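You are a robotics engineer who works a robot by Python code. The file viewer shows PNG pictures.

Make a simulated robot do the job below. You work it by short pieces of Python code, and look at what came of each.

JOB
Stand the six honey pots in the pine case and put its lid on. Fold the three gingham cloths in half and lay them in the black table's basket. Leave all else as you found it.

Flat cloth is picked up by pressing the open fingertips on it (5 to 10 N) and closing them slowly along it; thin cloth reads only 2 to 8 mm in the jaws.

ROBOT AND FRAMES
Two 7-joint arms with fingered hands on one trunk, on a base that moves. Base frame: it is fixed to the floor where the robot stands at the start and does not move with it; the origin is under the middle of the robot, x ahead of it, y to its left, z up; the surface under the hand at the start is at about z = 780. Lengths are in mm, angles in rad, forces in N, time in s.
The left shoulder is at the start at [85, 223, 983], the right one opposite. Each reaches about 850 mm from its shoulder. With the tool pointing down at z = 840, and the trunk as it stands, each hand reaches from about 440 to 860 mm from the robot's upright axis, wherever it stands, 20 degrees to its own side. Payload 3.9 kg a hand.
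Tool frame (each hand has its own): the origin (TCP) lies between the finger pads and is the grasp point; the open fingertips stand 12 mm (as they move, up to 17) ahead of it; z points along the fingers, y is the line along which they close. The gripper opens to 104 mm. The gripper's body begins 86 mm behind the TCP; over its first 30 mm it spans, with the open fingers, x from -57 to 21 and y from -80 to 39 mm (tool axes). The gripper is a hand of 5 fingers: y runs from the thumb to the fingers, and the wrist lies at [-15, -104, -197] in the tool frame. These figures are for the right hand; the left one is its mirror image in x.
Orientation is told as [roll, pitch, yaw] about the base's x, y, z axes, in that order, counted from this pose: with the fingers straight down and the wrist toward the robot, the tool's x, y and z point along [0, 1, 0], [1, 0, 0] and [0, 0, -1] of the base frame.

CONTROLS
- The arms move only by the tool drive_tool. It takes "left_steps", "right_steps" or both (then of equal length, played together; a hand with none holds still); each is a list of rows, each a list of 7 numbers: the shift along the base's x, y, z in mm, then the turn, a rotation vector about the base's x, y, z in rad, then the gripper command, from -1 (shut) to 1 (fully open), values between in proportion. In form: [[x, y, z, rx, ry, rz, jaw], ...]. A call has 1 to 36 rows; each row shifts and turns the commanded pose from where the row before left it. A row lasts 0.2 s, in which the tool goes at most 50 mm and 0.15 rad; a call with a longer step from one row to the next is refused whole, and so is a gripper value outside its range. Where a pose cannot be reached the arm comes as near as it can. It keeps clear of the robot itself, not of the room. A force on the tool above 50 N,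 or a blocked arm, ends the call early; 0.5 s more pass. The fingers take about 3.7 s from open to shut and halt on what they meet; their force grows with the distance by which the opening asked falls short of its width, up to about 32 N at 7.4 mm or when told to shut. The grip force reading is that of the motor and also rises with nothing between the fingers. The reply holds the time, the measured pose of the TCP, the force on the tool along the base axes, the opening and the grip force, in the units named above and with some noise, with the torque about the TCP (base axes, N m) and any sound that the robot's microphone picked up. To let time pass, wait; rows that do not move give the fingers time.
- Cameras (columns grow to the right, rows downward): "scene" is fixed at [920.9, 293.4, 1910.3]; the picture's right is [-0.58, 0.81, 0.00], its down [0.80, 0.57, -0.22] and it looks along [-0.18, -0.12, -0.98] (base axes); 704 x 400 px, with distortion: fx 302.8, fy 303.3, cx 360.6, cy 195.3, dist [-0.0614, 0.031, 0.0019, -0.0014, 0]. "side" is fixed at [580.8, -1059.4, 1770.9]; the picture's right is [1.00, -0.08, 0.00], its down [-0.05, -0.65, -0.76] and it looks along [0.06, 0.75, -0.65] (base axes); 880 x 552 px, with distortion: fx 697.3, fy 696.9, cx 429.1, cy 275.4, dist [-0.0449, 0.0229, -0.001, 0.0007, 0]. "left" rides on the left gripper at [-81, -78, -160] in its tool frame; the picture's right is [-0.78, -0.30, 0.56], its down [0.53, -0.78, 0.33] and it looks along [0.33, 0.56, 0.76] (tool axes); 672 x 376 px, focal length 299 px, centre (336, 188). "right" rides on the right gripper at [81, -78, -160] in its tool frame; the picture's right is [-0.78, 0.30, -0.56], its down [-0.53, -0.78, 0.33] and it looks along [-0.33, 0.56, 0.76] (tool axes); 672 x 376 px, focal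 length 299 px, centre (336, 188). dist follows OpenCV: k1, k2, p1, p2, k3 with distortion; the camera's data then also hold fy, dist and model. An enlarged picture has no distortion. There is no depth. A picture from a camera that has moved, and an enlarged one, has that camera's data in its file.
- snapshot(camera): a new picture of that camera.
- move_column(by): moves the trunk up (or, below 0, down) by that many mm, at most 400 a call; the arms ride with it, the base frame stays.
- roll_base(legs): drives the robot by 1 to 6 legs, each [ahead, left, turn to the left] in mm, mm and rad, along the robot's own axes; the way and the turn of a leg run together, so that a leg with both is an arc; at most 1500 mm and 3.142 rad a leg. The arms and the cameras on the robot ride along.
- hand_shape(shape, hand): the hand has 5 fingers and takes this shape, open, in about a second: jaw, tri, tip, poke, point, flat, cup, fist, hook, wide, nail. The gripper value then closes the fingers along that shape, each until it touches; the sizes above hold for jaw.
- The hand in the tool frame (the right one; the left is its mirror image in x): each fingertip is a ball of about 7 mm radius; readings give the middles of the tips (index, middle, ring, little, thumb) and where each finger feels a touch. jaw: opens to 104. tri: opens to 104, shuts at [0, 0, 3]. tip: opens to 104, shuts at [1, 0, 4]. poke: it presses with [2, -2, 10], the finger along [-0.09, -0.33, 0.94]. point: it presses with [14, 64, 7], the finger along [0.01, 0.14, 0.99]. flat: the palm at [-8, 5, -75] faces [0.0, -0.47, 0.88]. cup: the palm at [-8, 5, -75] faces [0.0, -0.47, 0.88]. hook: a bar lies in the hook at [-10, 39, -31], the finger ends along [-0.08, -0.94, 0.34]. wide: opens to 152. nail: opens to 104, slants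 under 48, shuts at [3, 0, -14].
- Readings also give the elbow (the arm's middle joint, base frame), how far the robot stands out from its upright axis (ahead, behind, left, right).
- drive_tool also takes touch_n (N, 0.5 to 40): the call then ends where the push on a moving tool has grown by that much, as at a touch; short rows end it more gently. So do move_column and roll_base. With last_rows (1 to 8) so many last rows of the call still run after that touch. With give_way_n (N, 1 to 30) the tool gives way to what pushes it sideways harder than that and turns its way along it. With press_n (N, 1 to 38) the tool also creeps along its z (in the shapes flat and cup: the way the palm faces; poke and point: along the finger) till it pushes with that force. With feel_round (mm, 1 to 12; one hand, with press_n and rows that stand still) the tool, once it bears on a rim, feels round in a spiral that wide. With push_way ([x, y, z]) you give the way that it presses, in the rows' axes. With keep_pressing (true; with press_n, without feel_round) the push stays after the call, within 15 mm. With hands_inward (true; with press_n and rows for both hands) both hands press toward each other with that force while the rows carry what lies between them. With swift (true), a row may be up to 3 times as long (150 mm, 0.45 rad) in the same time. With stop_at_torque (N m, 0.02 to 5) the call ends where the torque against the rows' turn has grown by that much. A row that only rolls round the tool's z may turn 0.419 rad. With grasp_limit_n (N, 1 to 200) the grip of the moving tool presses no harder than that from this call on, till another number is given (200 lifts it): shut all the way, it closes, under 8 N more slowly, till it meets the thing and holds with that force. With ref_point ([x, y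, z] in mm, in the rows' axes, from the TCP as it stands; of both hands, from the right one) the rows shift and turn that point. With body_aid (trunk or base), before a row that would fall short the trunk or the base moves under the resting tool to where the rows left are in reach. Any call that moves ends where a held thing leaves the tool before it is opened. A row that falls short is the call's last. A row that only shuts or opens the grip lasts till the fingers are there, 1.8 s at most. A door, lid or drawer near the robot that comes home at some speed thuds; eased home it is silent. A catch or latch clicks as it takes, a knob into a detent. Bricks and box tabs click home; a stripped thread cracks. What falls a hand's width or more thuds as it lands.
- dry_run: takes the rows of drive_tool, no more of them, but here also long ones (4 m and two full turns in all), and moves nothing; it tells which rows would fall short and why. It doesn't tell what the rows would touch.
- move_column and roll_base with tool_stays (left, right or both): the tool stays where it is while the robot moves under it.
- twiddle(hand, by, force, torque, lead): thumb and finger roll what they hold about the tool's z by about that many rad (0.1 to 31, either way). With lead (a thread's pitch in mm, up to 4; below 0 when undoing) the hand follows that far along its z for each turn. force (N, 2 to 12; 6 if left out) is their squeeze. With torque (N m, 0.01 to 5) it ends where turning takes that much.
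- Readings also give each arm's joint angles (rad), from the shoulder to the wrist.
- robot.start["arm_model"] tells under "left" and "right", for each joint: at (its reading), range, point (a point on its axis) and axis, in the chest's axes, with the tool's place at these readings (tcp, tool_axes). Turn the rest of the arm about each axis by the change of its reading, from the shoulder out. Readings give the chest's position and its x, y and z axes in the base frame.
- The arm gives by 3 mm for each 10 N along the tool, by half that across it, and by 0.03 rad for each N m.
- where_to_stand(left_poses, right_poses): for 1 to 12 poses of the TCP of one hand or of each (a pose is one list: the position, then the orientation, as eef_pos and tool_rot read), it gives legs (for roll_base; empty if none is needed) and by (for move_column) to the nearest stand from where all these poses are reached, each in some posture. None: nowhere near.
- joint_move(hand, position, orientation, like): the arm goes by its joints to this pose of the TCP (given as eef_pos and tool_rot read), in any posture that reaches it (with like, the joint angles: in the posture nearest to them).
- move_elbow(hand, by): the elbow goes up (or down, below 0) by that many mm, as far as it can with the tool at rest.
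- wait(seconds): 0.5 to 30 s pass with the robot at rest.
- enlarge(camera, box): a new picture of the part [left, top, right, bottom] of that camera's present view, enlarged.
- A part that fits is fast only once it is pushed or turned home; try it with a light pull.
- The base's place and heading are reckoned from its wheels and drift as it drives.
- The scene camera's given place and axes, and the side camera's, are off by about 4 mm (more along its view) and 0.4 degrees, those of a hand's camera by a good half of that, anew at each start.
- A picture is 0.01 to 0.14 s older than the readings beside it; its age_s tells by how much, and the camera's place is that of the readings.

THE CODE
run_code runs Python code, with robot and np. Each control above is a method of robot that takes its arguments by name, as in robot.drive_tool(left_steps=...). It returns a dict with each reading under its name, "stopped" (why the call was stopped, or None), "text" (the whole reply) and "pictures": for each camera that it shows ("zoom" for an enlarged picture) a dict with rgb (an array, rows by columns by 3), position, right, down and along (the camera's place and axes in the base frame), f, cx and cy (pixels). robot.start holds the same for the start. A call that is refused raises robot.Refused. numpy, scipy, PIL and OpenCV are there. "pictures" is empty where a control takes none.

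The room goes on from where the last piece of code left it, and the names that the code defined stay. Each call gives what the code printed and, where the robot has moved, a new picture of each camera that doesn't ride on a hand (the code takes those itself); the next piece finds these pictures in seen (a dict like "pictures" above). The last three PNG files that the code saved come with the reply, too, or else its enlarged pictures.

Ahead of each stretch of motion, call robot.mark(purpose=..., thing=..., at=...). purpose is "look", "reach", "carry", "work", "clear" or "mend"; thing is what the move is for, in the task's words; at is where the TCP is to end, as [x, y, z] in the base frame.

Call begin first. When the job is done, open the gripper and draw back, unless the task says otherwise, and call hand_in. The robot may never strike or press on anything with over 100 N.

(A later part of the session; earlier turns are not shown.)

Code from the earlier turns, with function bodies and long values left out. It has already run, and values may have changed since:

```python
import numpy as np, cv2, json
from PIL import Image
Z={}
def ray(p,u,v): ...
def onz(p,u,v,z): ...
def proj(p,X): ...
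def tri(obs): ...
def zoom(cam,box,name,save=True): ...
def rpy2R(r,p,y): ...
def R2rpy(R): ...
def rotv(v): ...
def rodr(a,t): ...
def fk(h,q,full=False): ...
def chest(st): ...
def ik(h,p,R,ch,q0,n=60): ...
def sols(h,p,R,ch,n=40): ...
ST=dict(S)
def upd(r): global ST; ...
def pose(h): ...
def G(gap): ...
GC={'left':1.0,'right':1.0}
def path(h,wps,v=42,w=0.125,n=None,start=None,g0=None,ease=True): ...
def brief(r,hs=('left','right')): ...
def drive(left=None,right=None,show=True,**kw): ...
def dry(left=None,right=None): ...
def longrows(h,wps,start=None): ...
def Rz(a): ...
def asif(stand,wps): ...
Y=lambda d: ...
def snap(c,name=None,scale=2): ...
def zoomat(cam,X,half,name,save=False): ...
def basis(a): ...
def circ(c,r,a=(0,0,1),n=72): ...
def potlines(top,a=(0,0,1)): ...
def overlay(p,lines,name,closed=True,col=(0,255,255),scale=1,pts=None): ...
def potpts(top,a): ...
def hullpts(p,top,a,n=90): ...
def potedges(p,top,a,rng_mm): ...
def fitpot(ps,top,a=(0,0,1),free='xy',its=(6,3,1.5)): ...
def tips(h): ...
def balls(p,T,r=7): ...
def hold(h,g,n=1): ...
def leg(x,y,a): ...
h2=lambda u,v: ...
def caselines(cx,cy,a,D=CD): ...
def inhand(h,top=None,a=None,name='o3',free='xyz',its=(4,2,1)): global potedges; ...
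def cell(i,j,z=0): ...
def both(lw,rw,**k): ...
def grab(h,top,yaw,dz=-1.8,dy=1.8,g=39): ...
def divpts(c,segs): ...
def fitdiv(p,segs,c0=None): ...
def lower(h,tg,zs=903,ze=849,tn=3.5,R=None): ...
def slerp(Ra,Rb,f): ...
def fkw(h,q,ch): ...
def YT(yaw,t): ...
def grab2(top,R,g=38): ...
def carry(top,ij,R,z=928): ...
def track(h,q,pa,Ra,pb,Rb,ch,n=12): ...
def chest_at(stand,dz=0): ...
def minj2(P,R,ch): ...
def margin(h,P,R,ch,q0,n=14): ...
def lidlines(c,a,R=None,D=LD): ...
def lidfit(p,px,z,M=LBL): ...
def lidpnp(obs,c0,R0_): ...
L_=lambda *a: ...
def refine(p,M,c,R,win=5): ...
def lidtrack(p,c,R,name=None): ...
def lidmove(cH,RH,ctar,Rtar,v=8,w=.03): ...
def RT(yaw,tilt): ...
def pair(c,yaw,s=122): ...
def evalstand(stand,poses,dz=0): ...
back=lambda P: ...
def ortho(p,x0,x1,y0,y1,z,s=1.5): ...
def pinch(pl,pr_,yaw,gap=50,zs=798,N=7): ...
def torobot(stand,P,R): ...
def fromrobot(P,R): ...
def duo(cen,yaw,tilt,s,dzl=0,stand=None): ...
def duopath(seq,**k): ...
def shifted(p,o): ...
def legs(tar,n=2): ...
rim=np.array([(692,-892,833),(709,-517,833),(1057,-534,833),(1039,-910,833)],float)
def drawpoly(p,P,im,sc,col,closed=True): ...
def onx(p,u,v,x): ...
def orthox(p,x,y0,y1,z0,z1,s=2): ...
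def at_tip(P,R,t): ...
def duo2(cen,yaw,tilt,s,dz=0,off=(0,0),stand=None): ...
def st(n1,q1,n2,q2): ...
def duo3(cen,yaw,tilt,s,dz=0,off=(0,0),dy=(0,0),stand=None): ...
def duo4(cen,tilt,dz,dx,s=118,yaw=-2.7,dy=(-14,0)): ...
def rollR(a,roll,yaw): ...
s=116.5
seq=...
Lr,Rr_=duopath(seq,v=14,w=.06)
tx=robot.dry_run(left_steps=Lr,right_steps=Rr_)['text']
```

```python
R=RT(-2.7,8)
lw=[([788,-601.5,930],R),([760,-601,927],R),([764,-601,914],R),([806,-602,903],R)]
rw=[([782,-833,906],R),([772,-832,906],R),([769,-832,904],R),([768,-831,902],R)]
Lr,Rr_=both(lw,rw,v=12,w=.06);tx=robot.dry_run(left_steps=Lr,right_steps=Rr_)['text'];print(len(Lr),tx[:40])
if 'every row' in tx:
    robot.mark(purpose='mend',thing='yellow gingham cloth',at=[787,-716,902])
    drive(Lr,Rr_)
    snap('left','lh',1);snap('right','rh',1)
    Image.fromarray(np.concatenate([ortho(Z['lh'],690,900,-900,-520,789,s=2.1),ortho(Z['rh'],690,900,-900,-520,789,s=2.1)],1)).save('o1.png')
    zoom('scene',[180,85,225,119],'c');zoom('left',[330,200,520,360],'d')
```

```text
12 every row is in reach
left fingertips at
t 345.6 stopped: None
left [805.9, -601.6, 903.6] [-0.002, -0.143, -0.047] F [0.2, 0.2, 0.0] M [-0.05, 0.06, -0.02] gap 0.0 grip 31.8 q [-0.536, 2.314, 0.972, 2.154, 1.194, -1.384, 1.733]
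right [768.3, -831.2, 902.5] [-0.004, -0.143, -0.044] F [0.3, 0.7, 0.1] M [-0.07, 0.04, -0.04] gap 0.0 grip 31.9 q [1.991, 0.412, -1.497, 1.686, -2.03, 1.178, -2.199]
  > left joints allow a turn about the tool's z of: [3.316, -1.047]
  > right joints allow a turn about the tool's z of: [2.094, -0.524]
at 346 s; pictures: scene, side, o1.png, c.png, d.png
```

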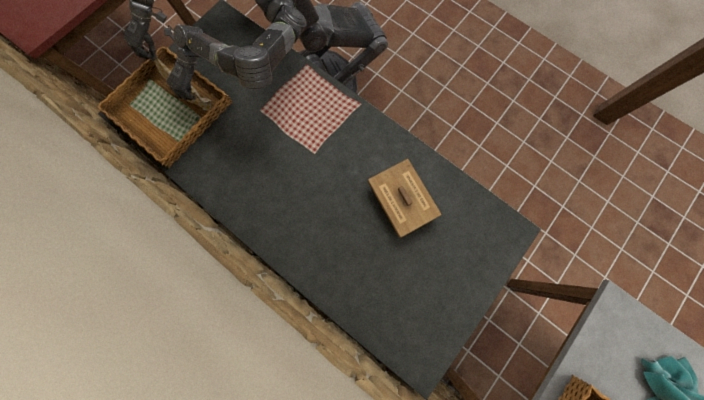

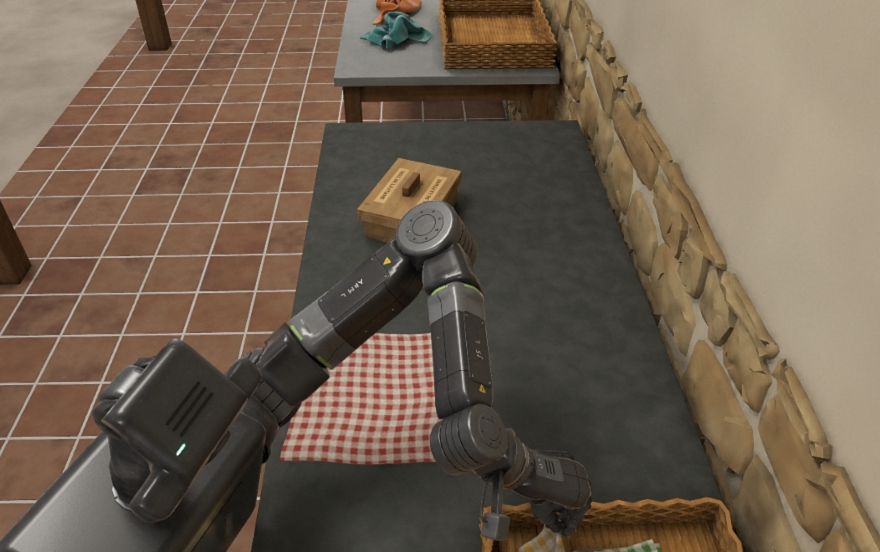

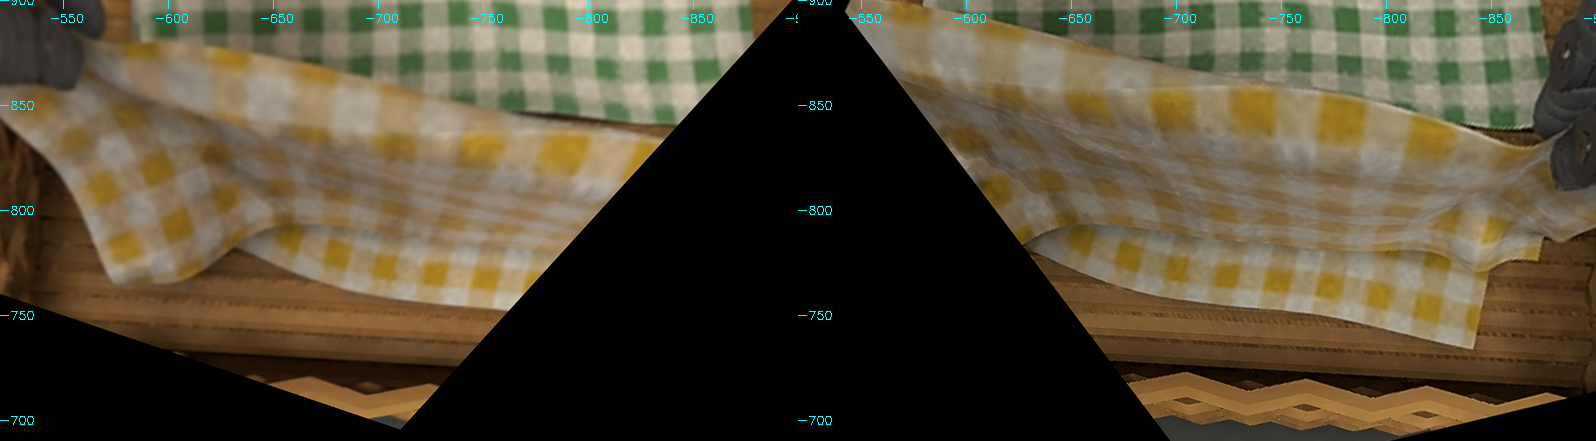

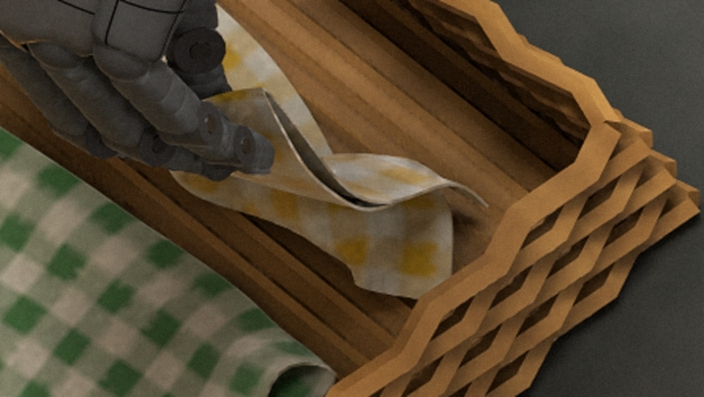

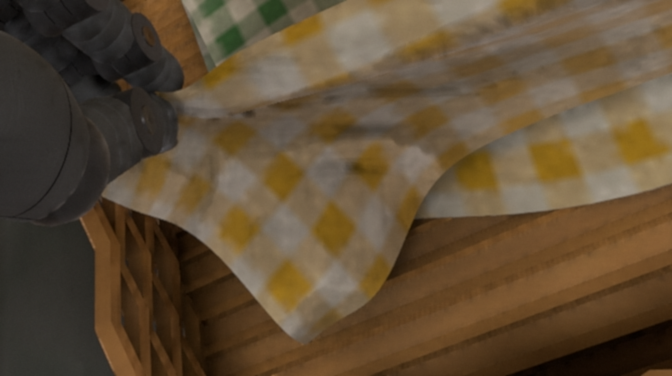

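```python
import inspect
zoom('scene',[150,70,240,140],'b',True)
snap('left','l',2)
snap('right','r',2)
```

```text
at 346 s; pictures: b.png, l.png, r.png
```

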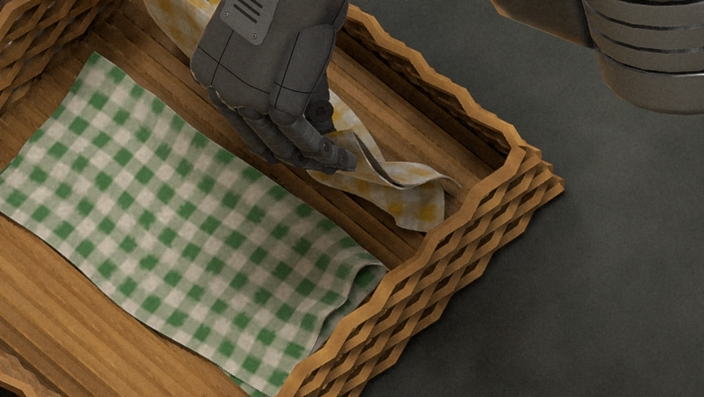

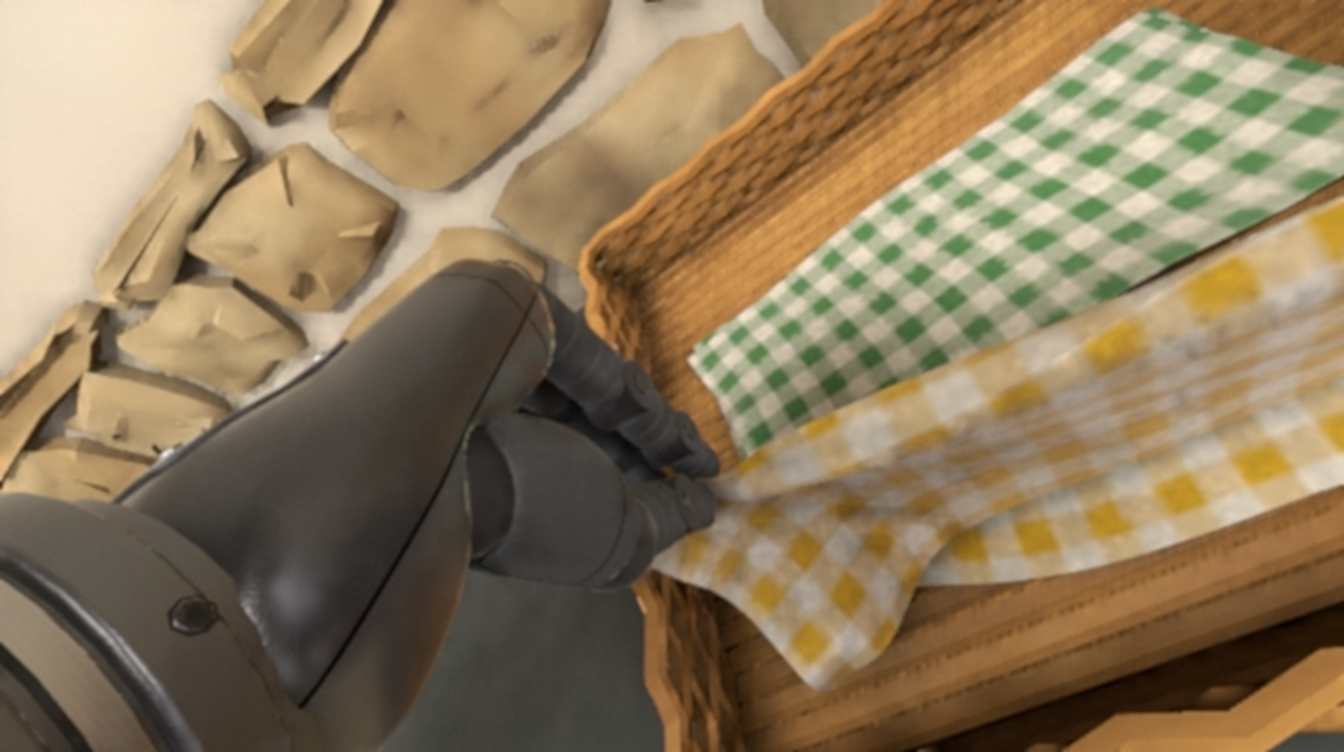

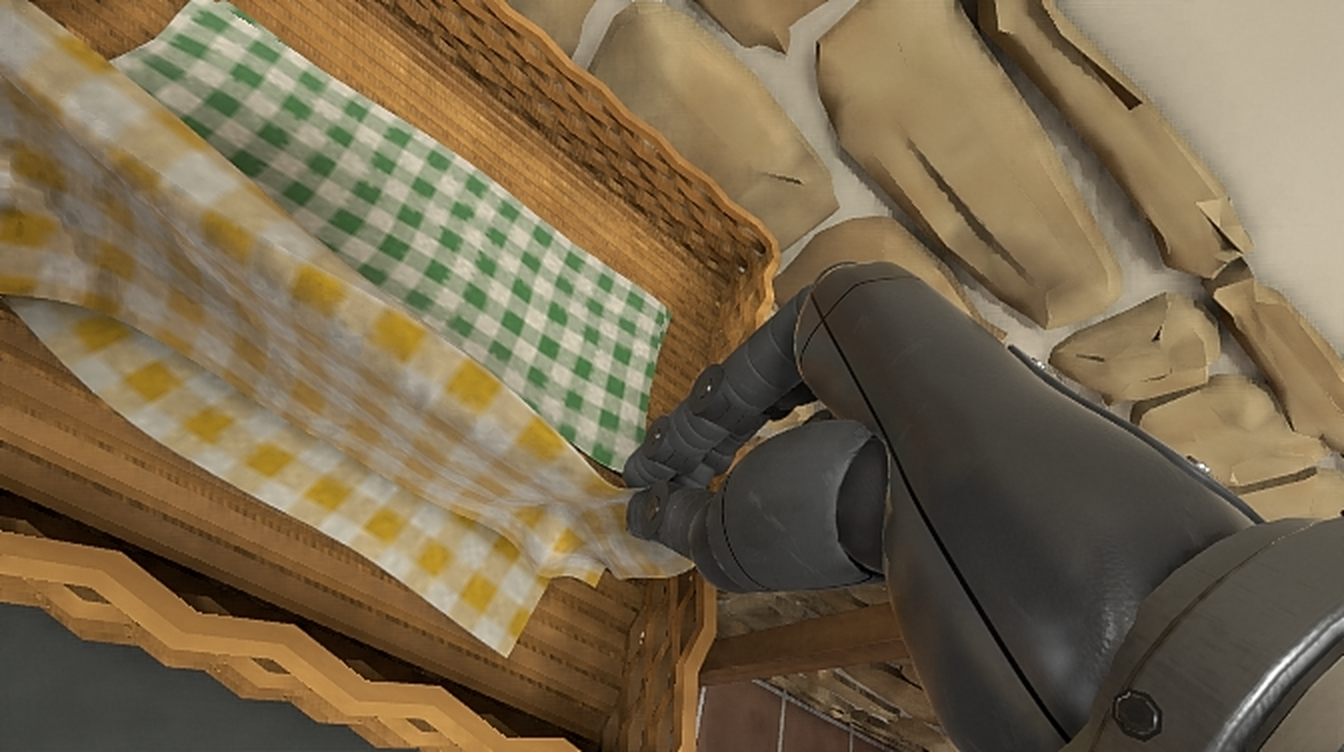

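```python
zoom('scene',[180,85,225,119],'b',True)
zoom('scene',[100,60,210,160],'c',False)
Image.fromarray(ortho(Z['c'],700,1070,-920,-500,795,s=2.2)).save('o.png')
p=robot.snapshot(camera='side')['pictures']['side']
print(proj(p,np.array([[790,-600,850.],[770,-830,850.]])))
Image.fromarray(p['rgb']).save('s.png')
```

```text
[[551.77 551.75]
 [576.81 740.85]]
at 346 s; pictures: b.png, o.png, s.png
```

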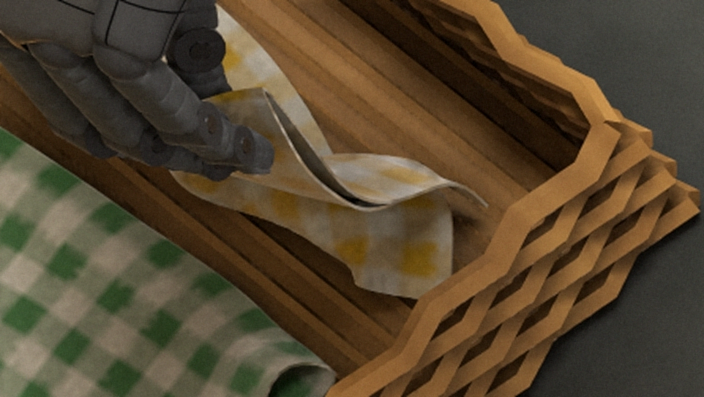

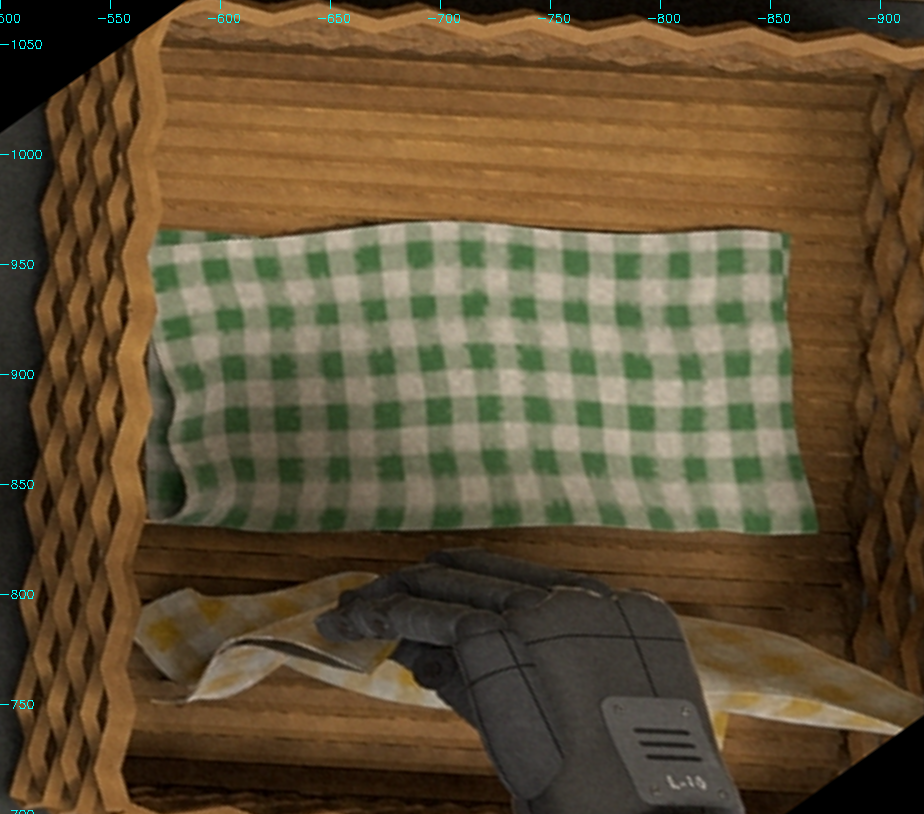

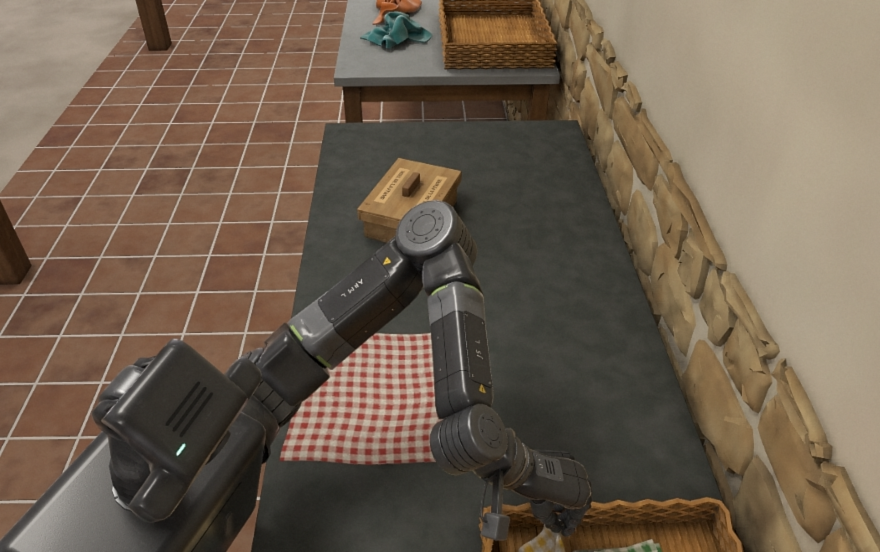

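```python
print(pose('left')[0],pose('right')[0],GC)
for cen,t in [((742,-716,965),-10),((700,-714,1000),-12),((670,-712,960),-15),((850,-721,820),-5),((860,-721,820),-10)]:
    L,Rr=duopath([duo(np.array(cen,float),-3,t,116.3)],v=30)
    r=robot.dry_run(left_steps=L,right_steps=Rr); print(cen,t,r['text'][:400])
```

```text
[ 805.9 -601.6  903.6] [ 768.3 -831.2  902.5] {'left': -1.0, 'right': -1.0}
(742, -716, 965) -10 every row is in reach
left fingertips at the last pose, as now bent (base frame): [[751.0, -607.0, 959.0], [749.0, -590.0, 962.0], [749.0, -573.0, 964.0], [753.0, -559.0, 976.0], [741.0, -600.0, 963.0]]
right fingertips at the last pose, as now bent (base frame): [[740.0, -826.0, 960.0], [738.0, -840.0, 960.0], [735.0, -860.0, 965.0], [737.0, -875.0, 976.0], [728.0, -833.0, 962.0]]
(700, -714, 1000) -12 every row is in reach
left fingertips at the last pose, as now bent (base frame): [[708.0, -605.0, 994.0], [707.0, -588.0, 997.0], [707.0, -571.0, 999.0], [712.0, -557.0, 1011.0], [698.0, -598.0, 998.0]]
right fingertips at the last pose, as now bent (base frame): [[697.0, -824.0, 995.0], [696.0, -838.0, 995.0], [692.0, -858.0, 1000.0], [695.0, -873.0, 1011.0], [686.0, -831.0, 997.0]]
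(670, -712, 960) -15 every row is in reach
left fingertips at the last pose, as now bent (base frame): [[678.0, -603.0, 954.0], [677.0, -586.0, 957.0], [677.0, -569.0, 959.0], [682.0, -555.0, 971.0], [669.0, -596.0, 959.0]]
right fingertips at the last pose, as now bent (base frame): [[667.0, -822.0, 955.0], [665.0, -836.0, 955.0], [662.0, -856.0, 960.0], [666.0, -871.0, 971.0], [656.0, -829.0, 958.0]]
(850, -721, 820) -5 every row is in reach
left fingertips at the last pose, as now bent (base frame): [[859.0, -612.0, 814.0], [857.0, -595.0, 817.0], [857.0, -578.0, 819.0], [860.0, -564.0, 832.0], [849.0, -605.0, 817.0]]
right fingertips at the last pose, as now bent (base frame): [[848.0, -831.0, 815.0], [846.0, -845.0, 816.0], [842.0, -865.0, 820.0], [844.0, -880.0, 832.0], [836.0, -838.0, 816.0]]
(860, -721, 820) -10 every row is in reach
left fingertips at the last pose, as now bent (base frame): [[869.0, -612.0, 814.0], [867.0, -595.0, 817.0], [867.0, -578.0, 819.0], [871.0, -564.0, 831.0], [859.0, -605.0, 818.0]]
right fingertips at the last pose, as now bent (base frame): [[857.0, -831.0, 815.0], [856.0, -845.0, 815.0], [852.0, -865.0, 820.0], [855.0, -880.0, 831.0], [846.0, -838.0, 817.0]]
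at 346 s; pictures: scene, side
```

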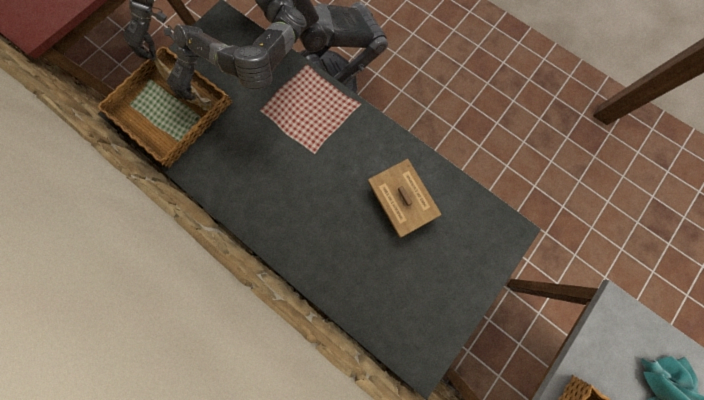

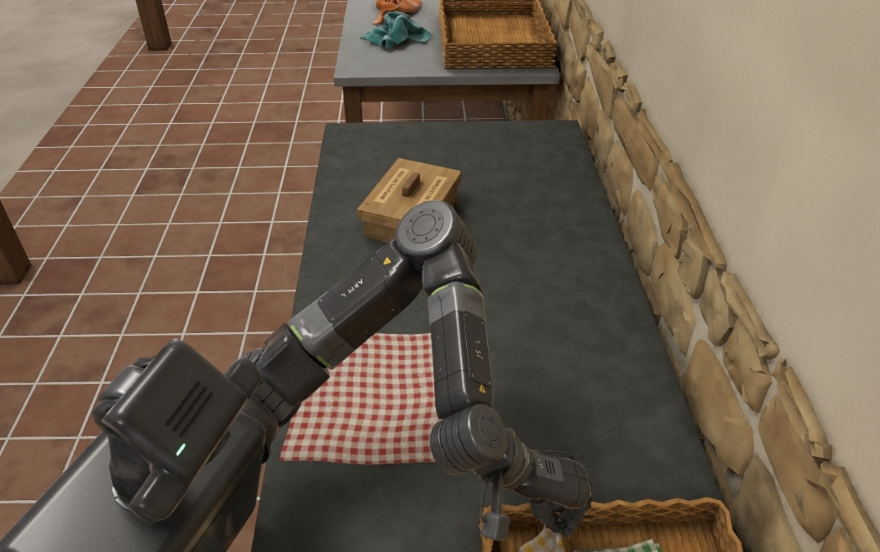

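```python
robot.mark(purpose='mend',thing='yellow gingham cloth',at=[742,-716,1000])
L,Rr=duopath([duo(np.array([775,-717,955.]),-5.5,0,116.8),duo(np.array([742,-716,1000.]),-3,-10,117.2)],v=22)
drive(L,Rr)
zoom('scene',[150,50,250,130],'b',True)
snap('left','l',2);snap('right','r',2)
```

```text
t 347.9 stopped: None
left [747.9, -599.5, 1000.5] [0.002, 0.174, -0.051] F [0.3, 0.0, -0.1] M [-0.03, 0.07, -0.01] gap 0.0 grip 31.9 q [-0.368, 2.354, 1.133, 1.923, 1.78, -1.56, 1.426]
right [735.9, -832.5, 1000.1] [-0.003, 0.178, -0.056] F [0.2, 0.1, 0.2] M [-0.01, 0.02, 0.0] gap 0.0 grip 31.7 q [2.185, 0.272, -1.384, 1.335, -1.597, 1.548, -2.471]
  > left joints allow a turn about the tool's z of: [2.793, -0.698]
  > right joints allow a turn about the tool's z of: [1.396, -0.349]
at 349 s; pictures: scene, side, b.png, l.png, r.png
```

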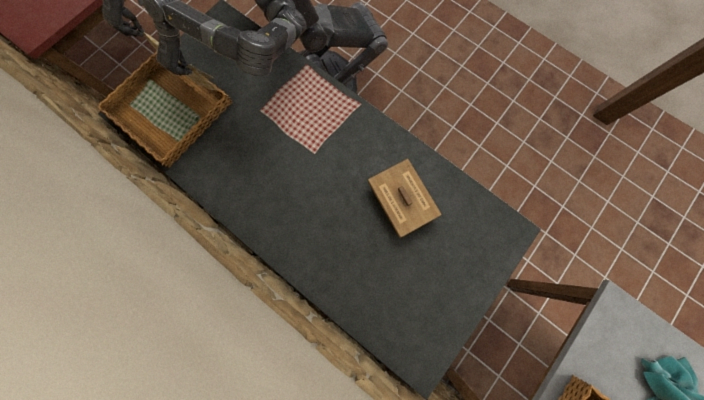

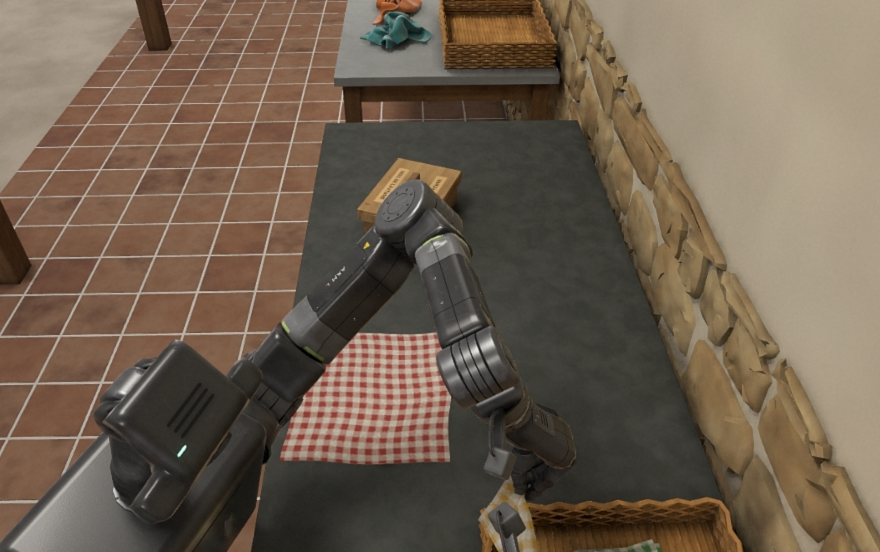

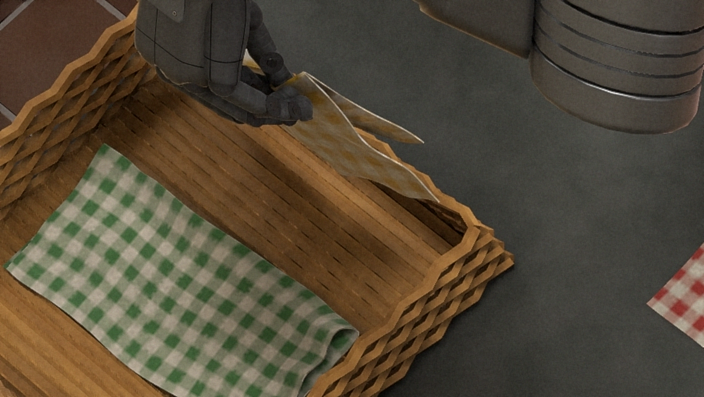

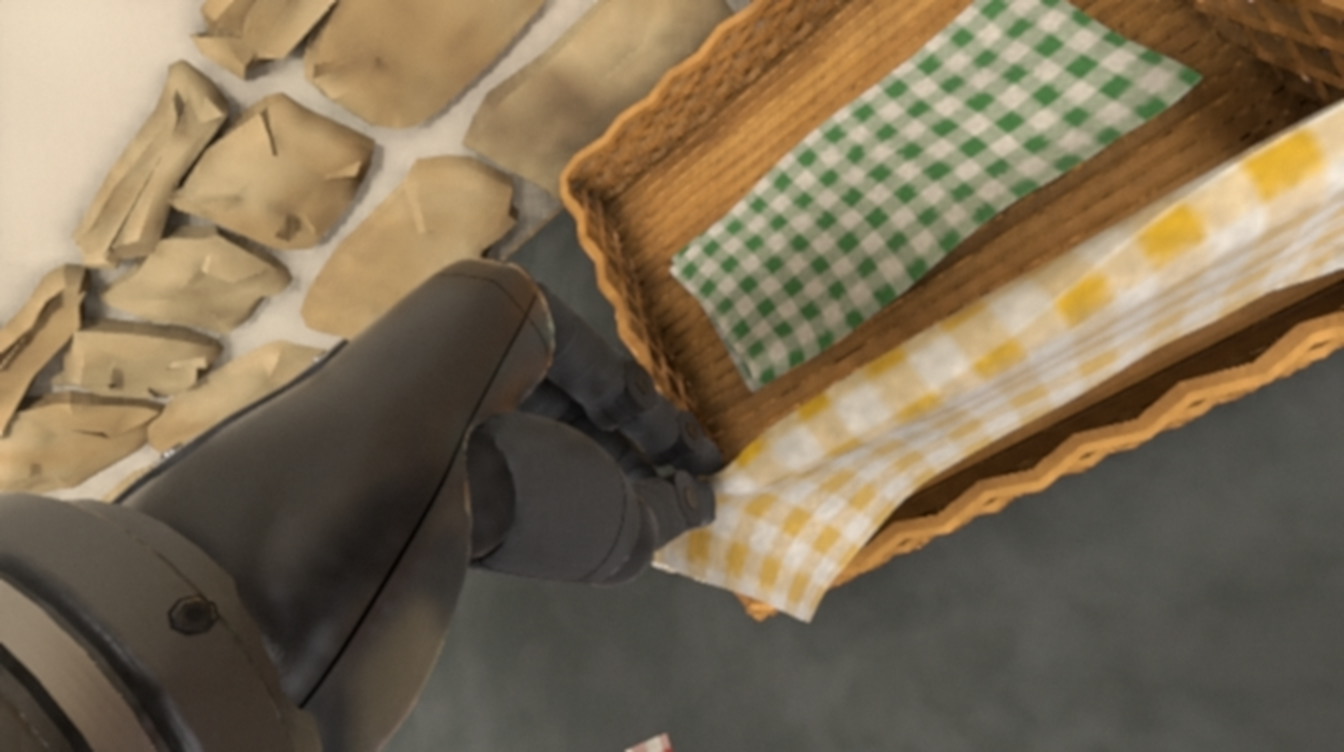

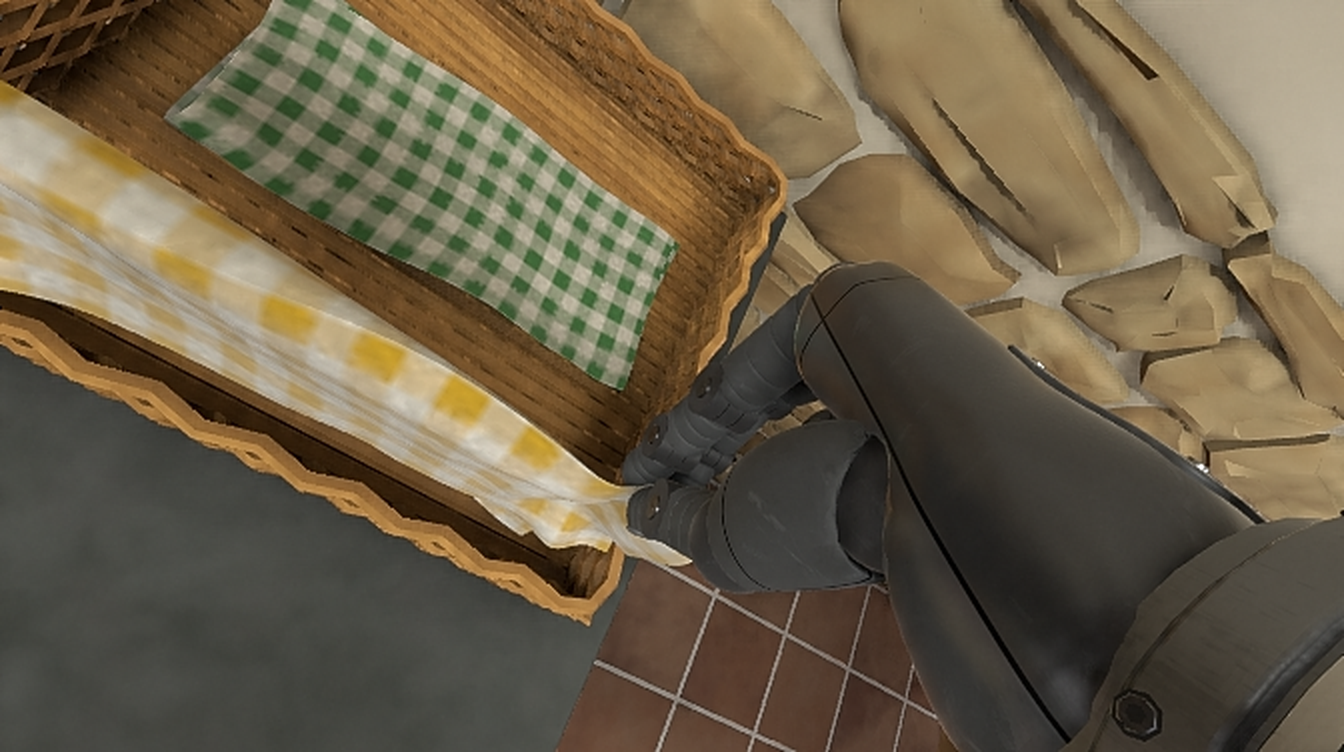

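```python
zoom('scene',[180,60,225,94],'b',True)
zoom('side',[450,470,580,552],'c',True)
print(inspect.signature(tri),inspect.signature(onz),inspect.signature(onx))
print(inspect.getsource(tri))
```

```text
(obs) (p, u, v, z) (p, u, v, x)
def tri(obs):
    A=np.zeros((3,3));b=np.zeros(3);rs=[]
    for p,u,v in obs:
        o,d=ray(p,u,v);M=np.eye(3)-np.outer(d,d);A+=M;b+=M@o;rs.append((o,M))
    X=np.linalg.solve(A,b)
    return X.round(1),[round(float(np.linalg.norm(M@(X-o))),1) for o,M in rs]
at 349 s; pictures: b.png, c.png
```

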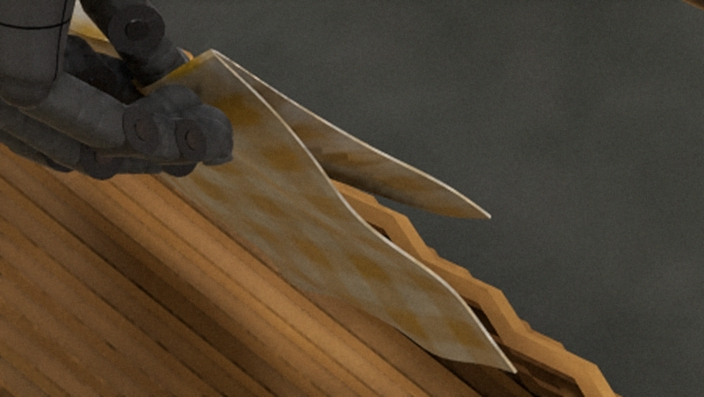

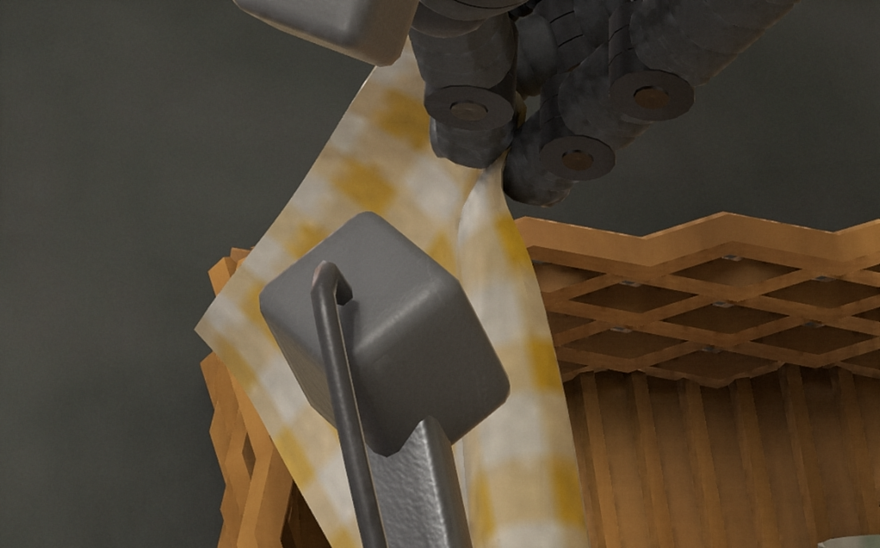

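```python
print('short corner',tri([(Z['b'],490,216),(Z['c'],195,328)]))
print('short corner w/ left cam',tri([(Z['b'],490,216),(Z['l'],811/2,621/2)]))
print('crest end',tri([(Z['b'],213,50),(Z['l'],654/2,563/2)]), [onz(Z['b'],213,50,z) for z in (1000,1005,1010)])
for z in (840,850,860,870): print(z,onz(Z['b'],516,372,z),onz(Z['b'],440,357,z),onz(Z['b'],320,298,z))
```

```text
short corner (array([ 688.9, -564. ,  889.4]), [0.6, 0.6])
short corner w/ left cam (array([ 691.7, -572. ,  880.5]), [5.4, 5.4])
crest end (array([ 726.2, -578.4, 1002.5]), [6.1, 6.1]) [array([ 719.89, -578.86, 1000.  ]), array([ 721.  , -574.07, 1005.  ]), array([ 722.1 , -569.28, 1010.  ])]
840 [ 718.41 -556.44  840.  ] [ 729.62 -582.33  840.  ] [ 736.92 -632.78  840.  ]
850 [ 720.3 -548.5  850. ] [ 731.41 -574.15  850.  ] [ 738.64 -624.13  850.  ]
860 [ 722.19 -540.56  860.  ] [ 733.19 -565.97  860.  ] [ 740.35 -615.48  860.  ]
870 [ 724.08 -532.62  870.  ] [ 734.98 -557.78  870.  ] [ 742.07 -606.82  870.  ]
at 349 s; pictures: none, as the robot has not moved
```

```python
robot.mark(purpose='carry',thing='yellow gingham cloth',at=[860,-721,820])
L,Rr=duopath([duo(np.array([757,-717,970.]),-3,-10,117.2),duo(np.array([768,-717,946.]),-3,-10,117.2,dzl=-3),duo(np.array([784,-718,920.]),-3,-10,117.2,dzl=-6)],v=13)
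drive(L,Rr)
zoom('scene',[170,70,230,115],'b',True)
snap('left','l',2);snap('right','r',2)
```

```text
t 351.7 stopped: None
left [790.2, -601.1, 913.1] [0.002, 0.176, -0.051] F [0.7, -0.1, 0.2] M [-0.01, 0.15, 0.0] gap 0.0 grip 32.0 q [-0.527, 2.323, 1.025, 1.95, 1.593, -1.389, 1.457]
right [777.6, -835.3, 919.7] [0.002, 0.171, -0.054] F [0.0, 0.2, 0.2] M [0.0, -0.01, 0.0] gap 0.0 grip 31.7 q [2.051, 0.227, -1.454, 1.278, -1.698, 1.403, -2.492]
  > left joints allow a turn about the tool's z of: [2.793, -0.873]
  > right joints allow a turn about the tool's z of: [1.396, -0.349]
at 352 s; pictures: scene, side, b.png, l.png, r.png
```

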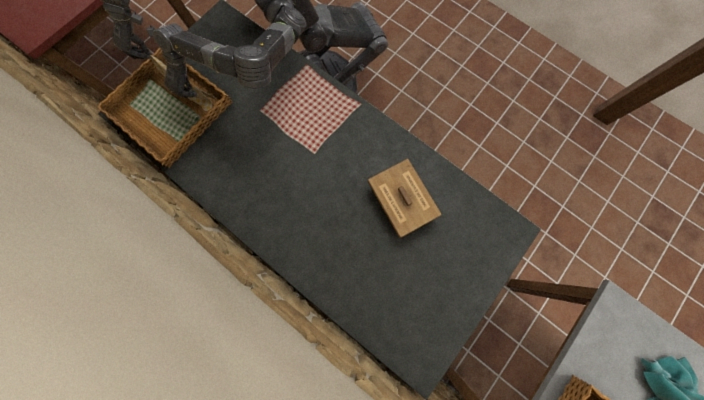

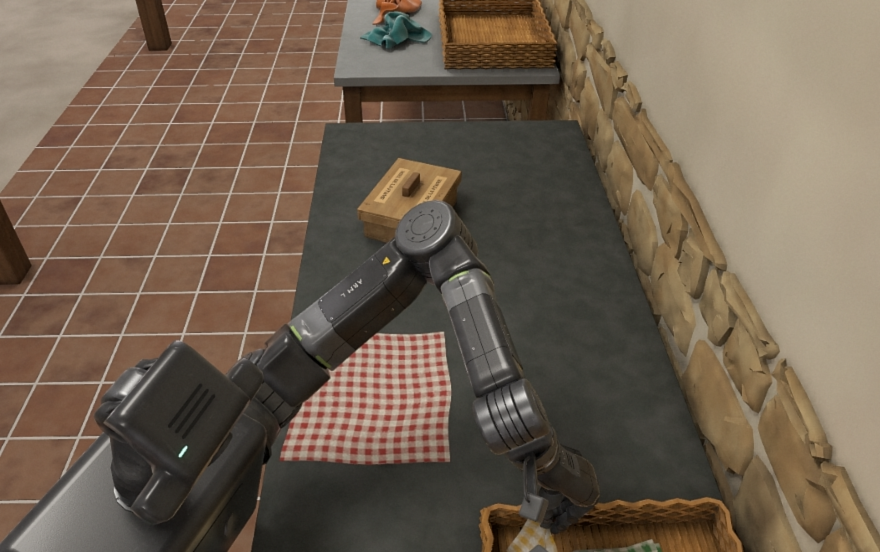

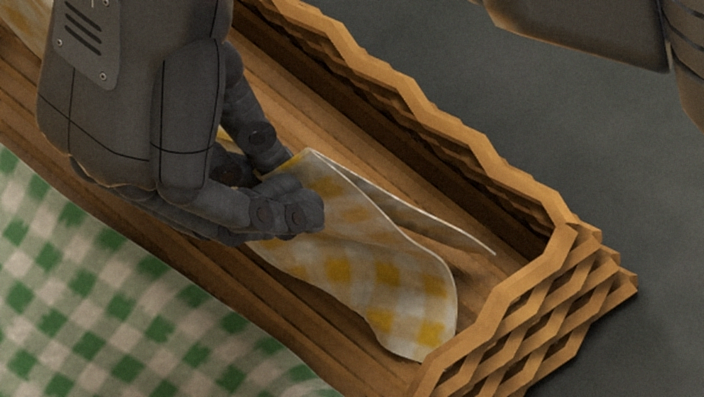

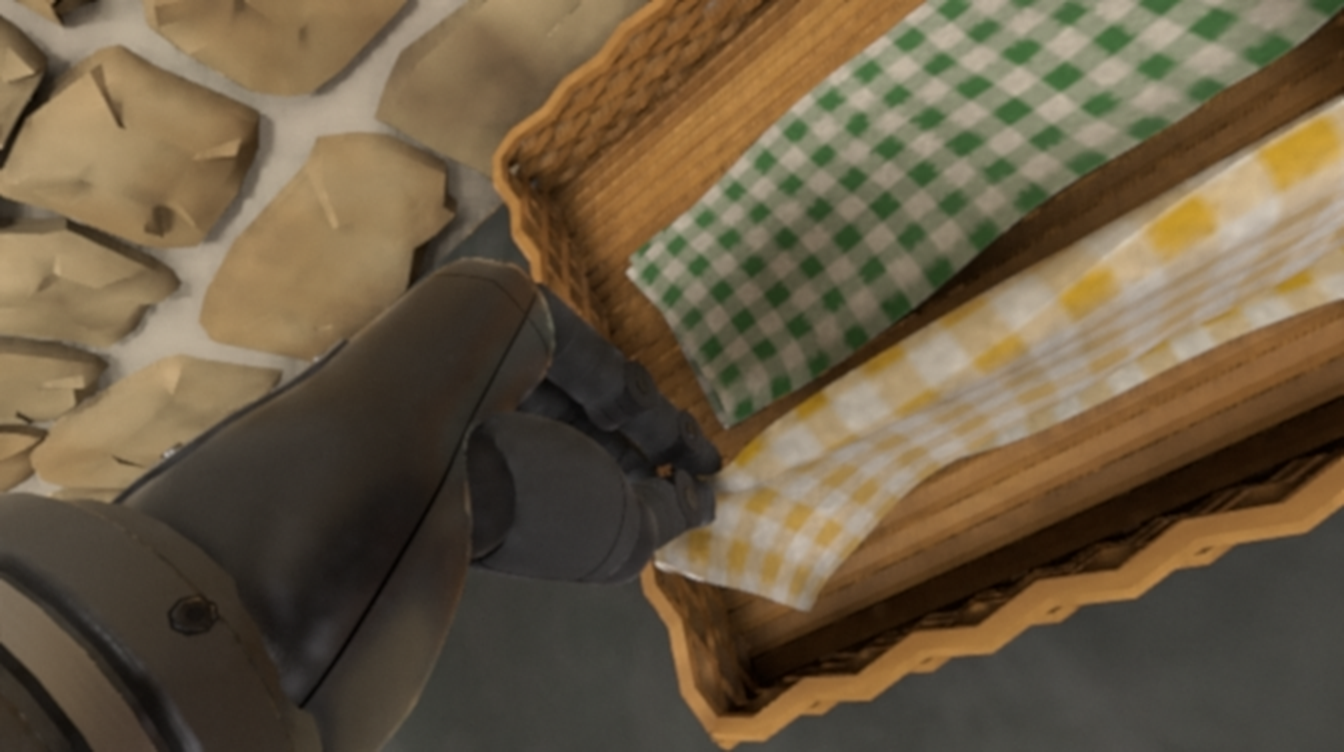

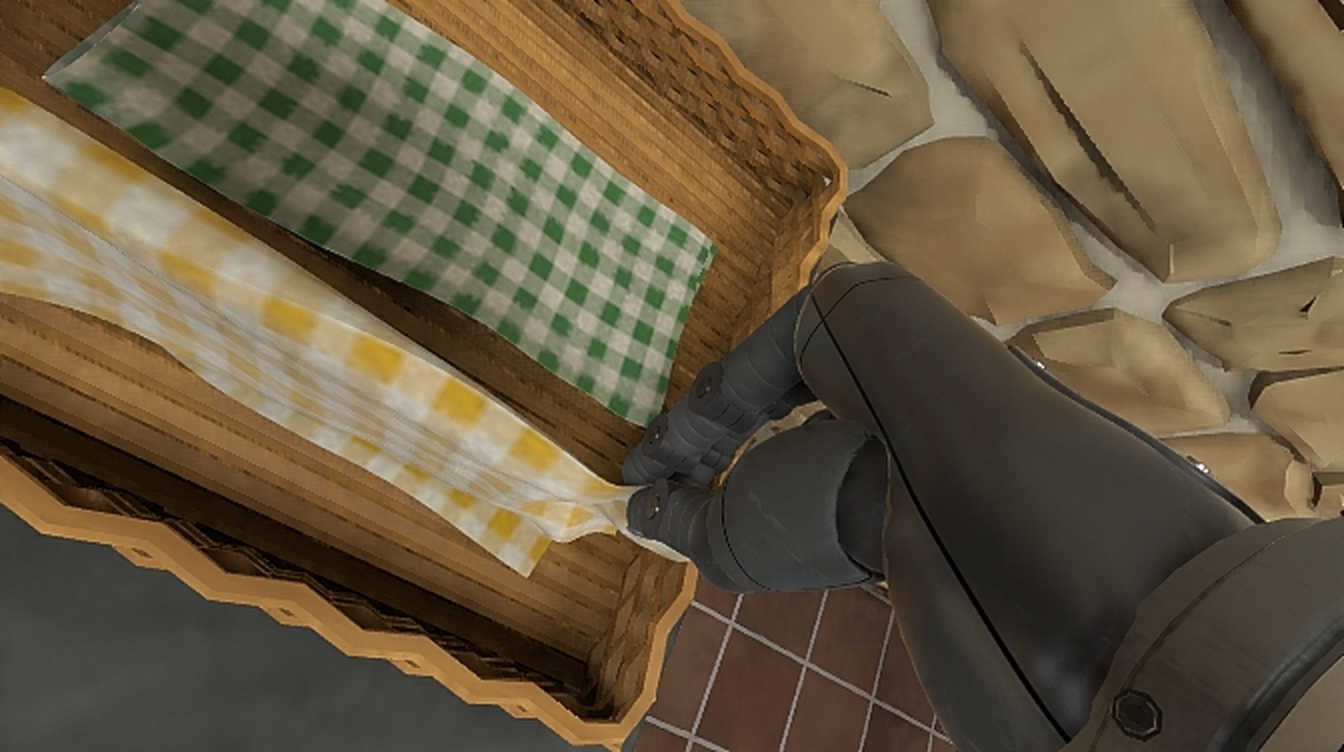

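```python
print(rim)
robot.mark(purpose='mend',thing='yellow gingham cloth',at=[835,-720,903])
seq=[duo(np.array([760,-717,975.]),-3,-10,117.2),duo(np.array([715,-714,1010.]),-3,-11,117.2),duo(np.array([676,-712,995.]),-3,-13,117.2),duo(np.array([682,-712,960.]),-3,-12,117.2),duo(np.array([735,-715,932.]),-3,-10,117.2),duo(np.array([790,-718,912.]),-3,-8,117.2),duo(np.array([825,-719.5,903.]),-3,-6,117.2)]
L,Rr=duopath(seq,v=19);print(len(L))
r=robot.dry_run(left_steps=L,right_steps=Rr);print(r['text'][:200])
if r['text'].startswith('every row'):
    drive(L,Rr)
    zoom('scene',[160,65,230,118],'b',True)
    snap('left','l',2);snap('right','r',2)
```

```text
[[ 692. -892.  833.]
 [ 709. -517.  833.]
 [1057. -534.  833.]
 [1039. -910.  833.]]
22
every row is in reach
left fingertips at the last pose, as now bent (base frame): [[835.0, -610.0, 898.0], [832.0, -589.0, 900.0], [832.0, -574.0, 902.0], [836.0, -561.0, 915.0], [825.0, -602.0, 901.0
t 357.1 stopped: None
left [831.6, -601.9, 902.3] [0.0, 0.108, -0.056] F [-0.4, -0.4, 0.1] M [0.01, -0.02, 0.02] gap 0.0 grip 31.6 q [-0.569, 2.33, 0.991, 1.878, 1.492, -1.321, 1.417]
right [819.5, -836.6, 902.6] [0.0, 0.11, -0.047] F [0.1, 0.3, 0.5] M [-0.01, 0.03, 0.0] gap 0.0 grip 31.8 q [2.005, 0.152, -1.456, 1.136, -1.766, 1.312, -2.562]
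  > left joints allow a turn about the tool's z of: [2.618, -0.873]
  > right joints allow a turn about the tool's z of: [1.222, -0.175]
at 357 s; pictures: scene, side, b.png, l.png, r.png
```

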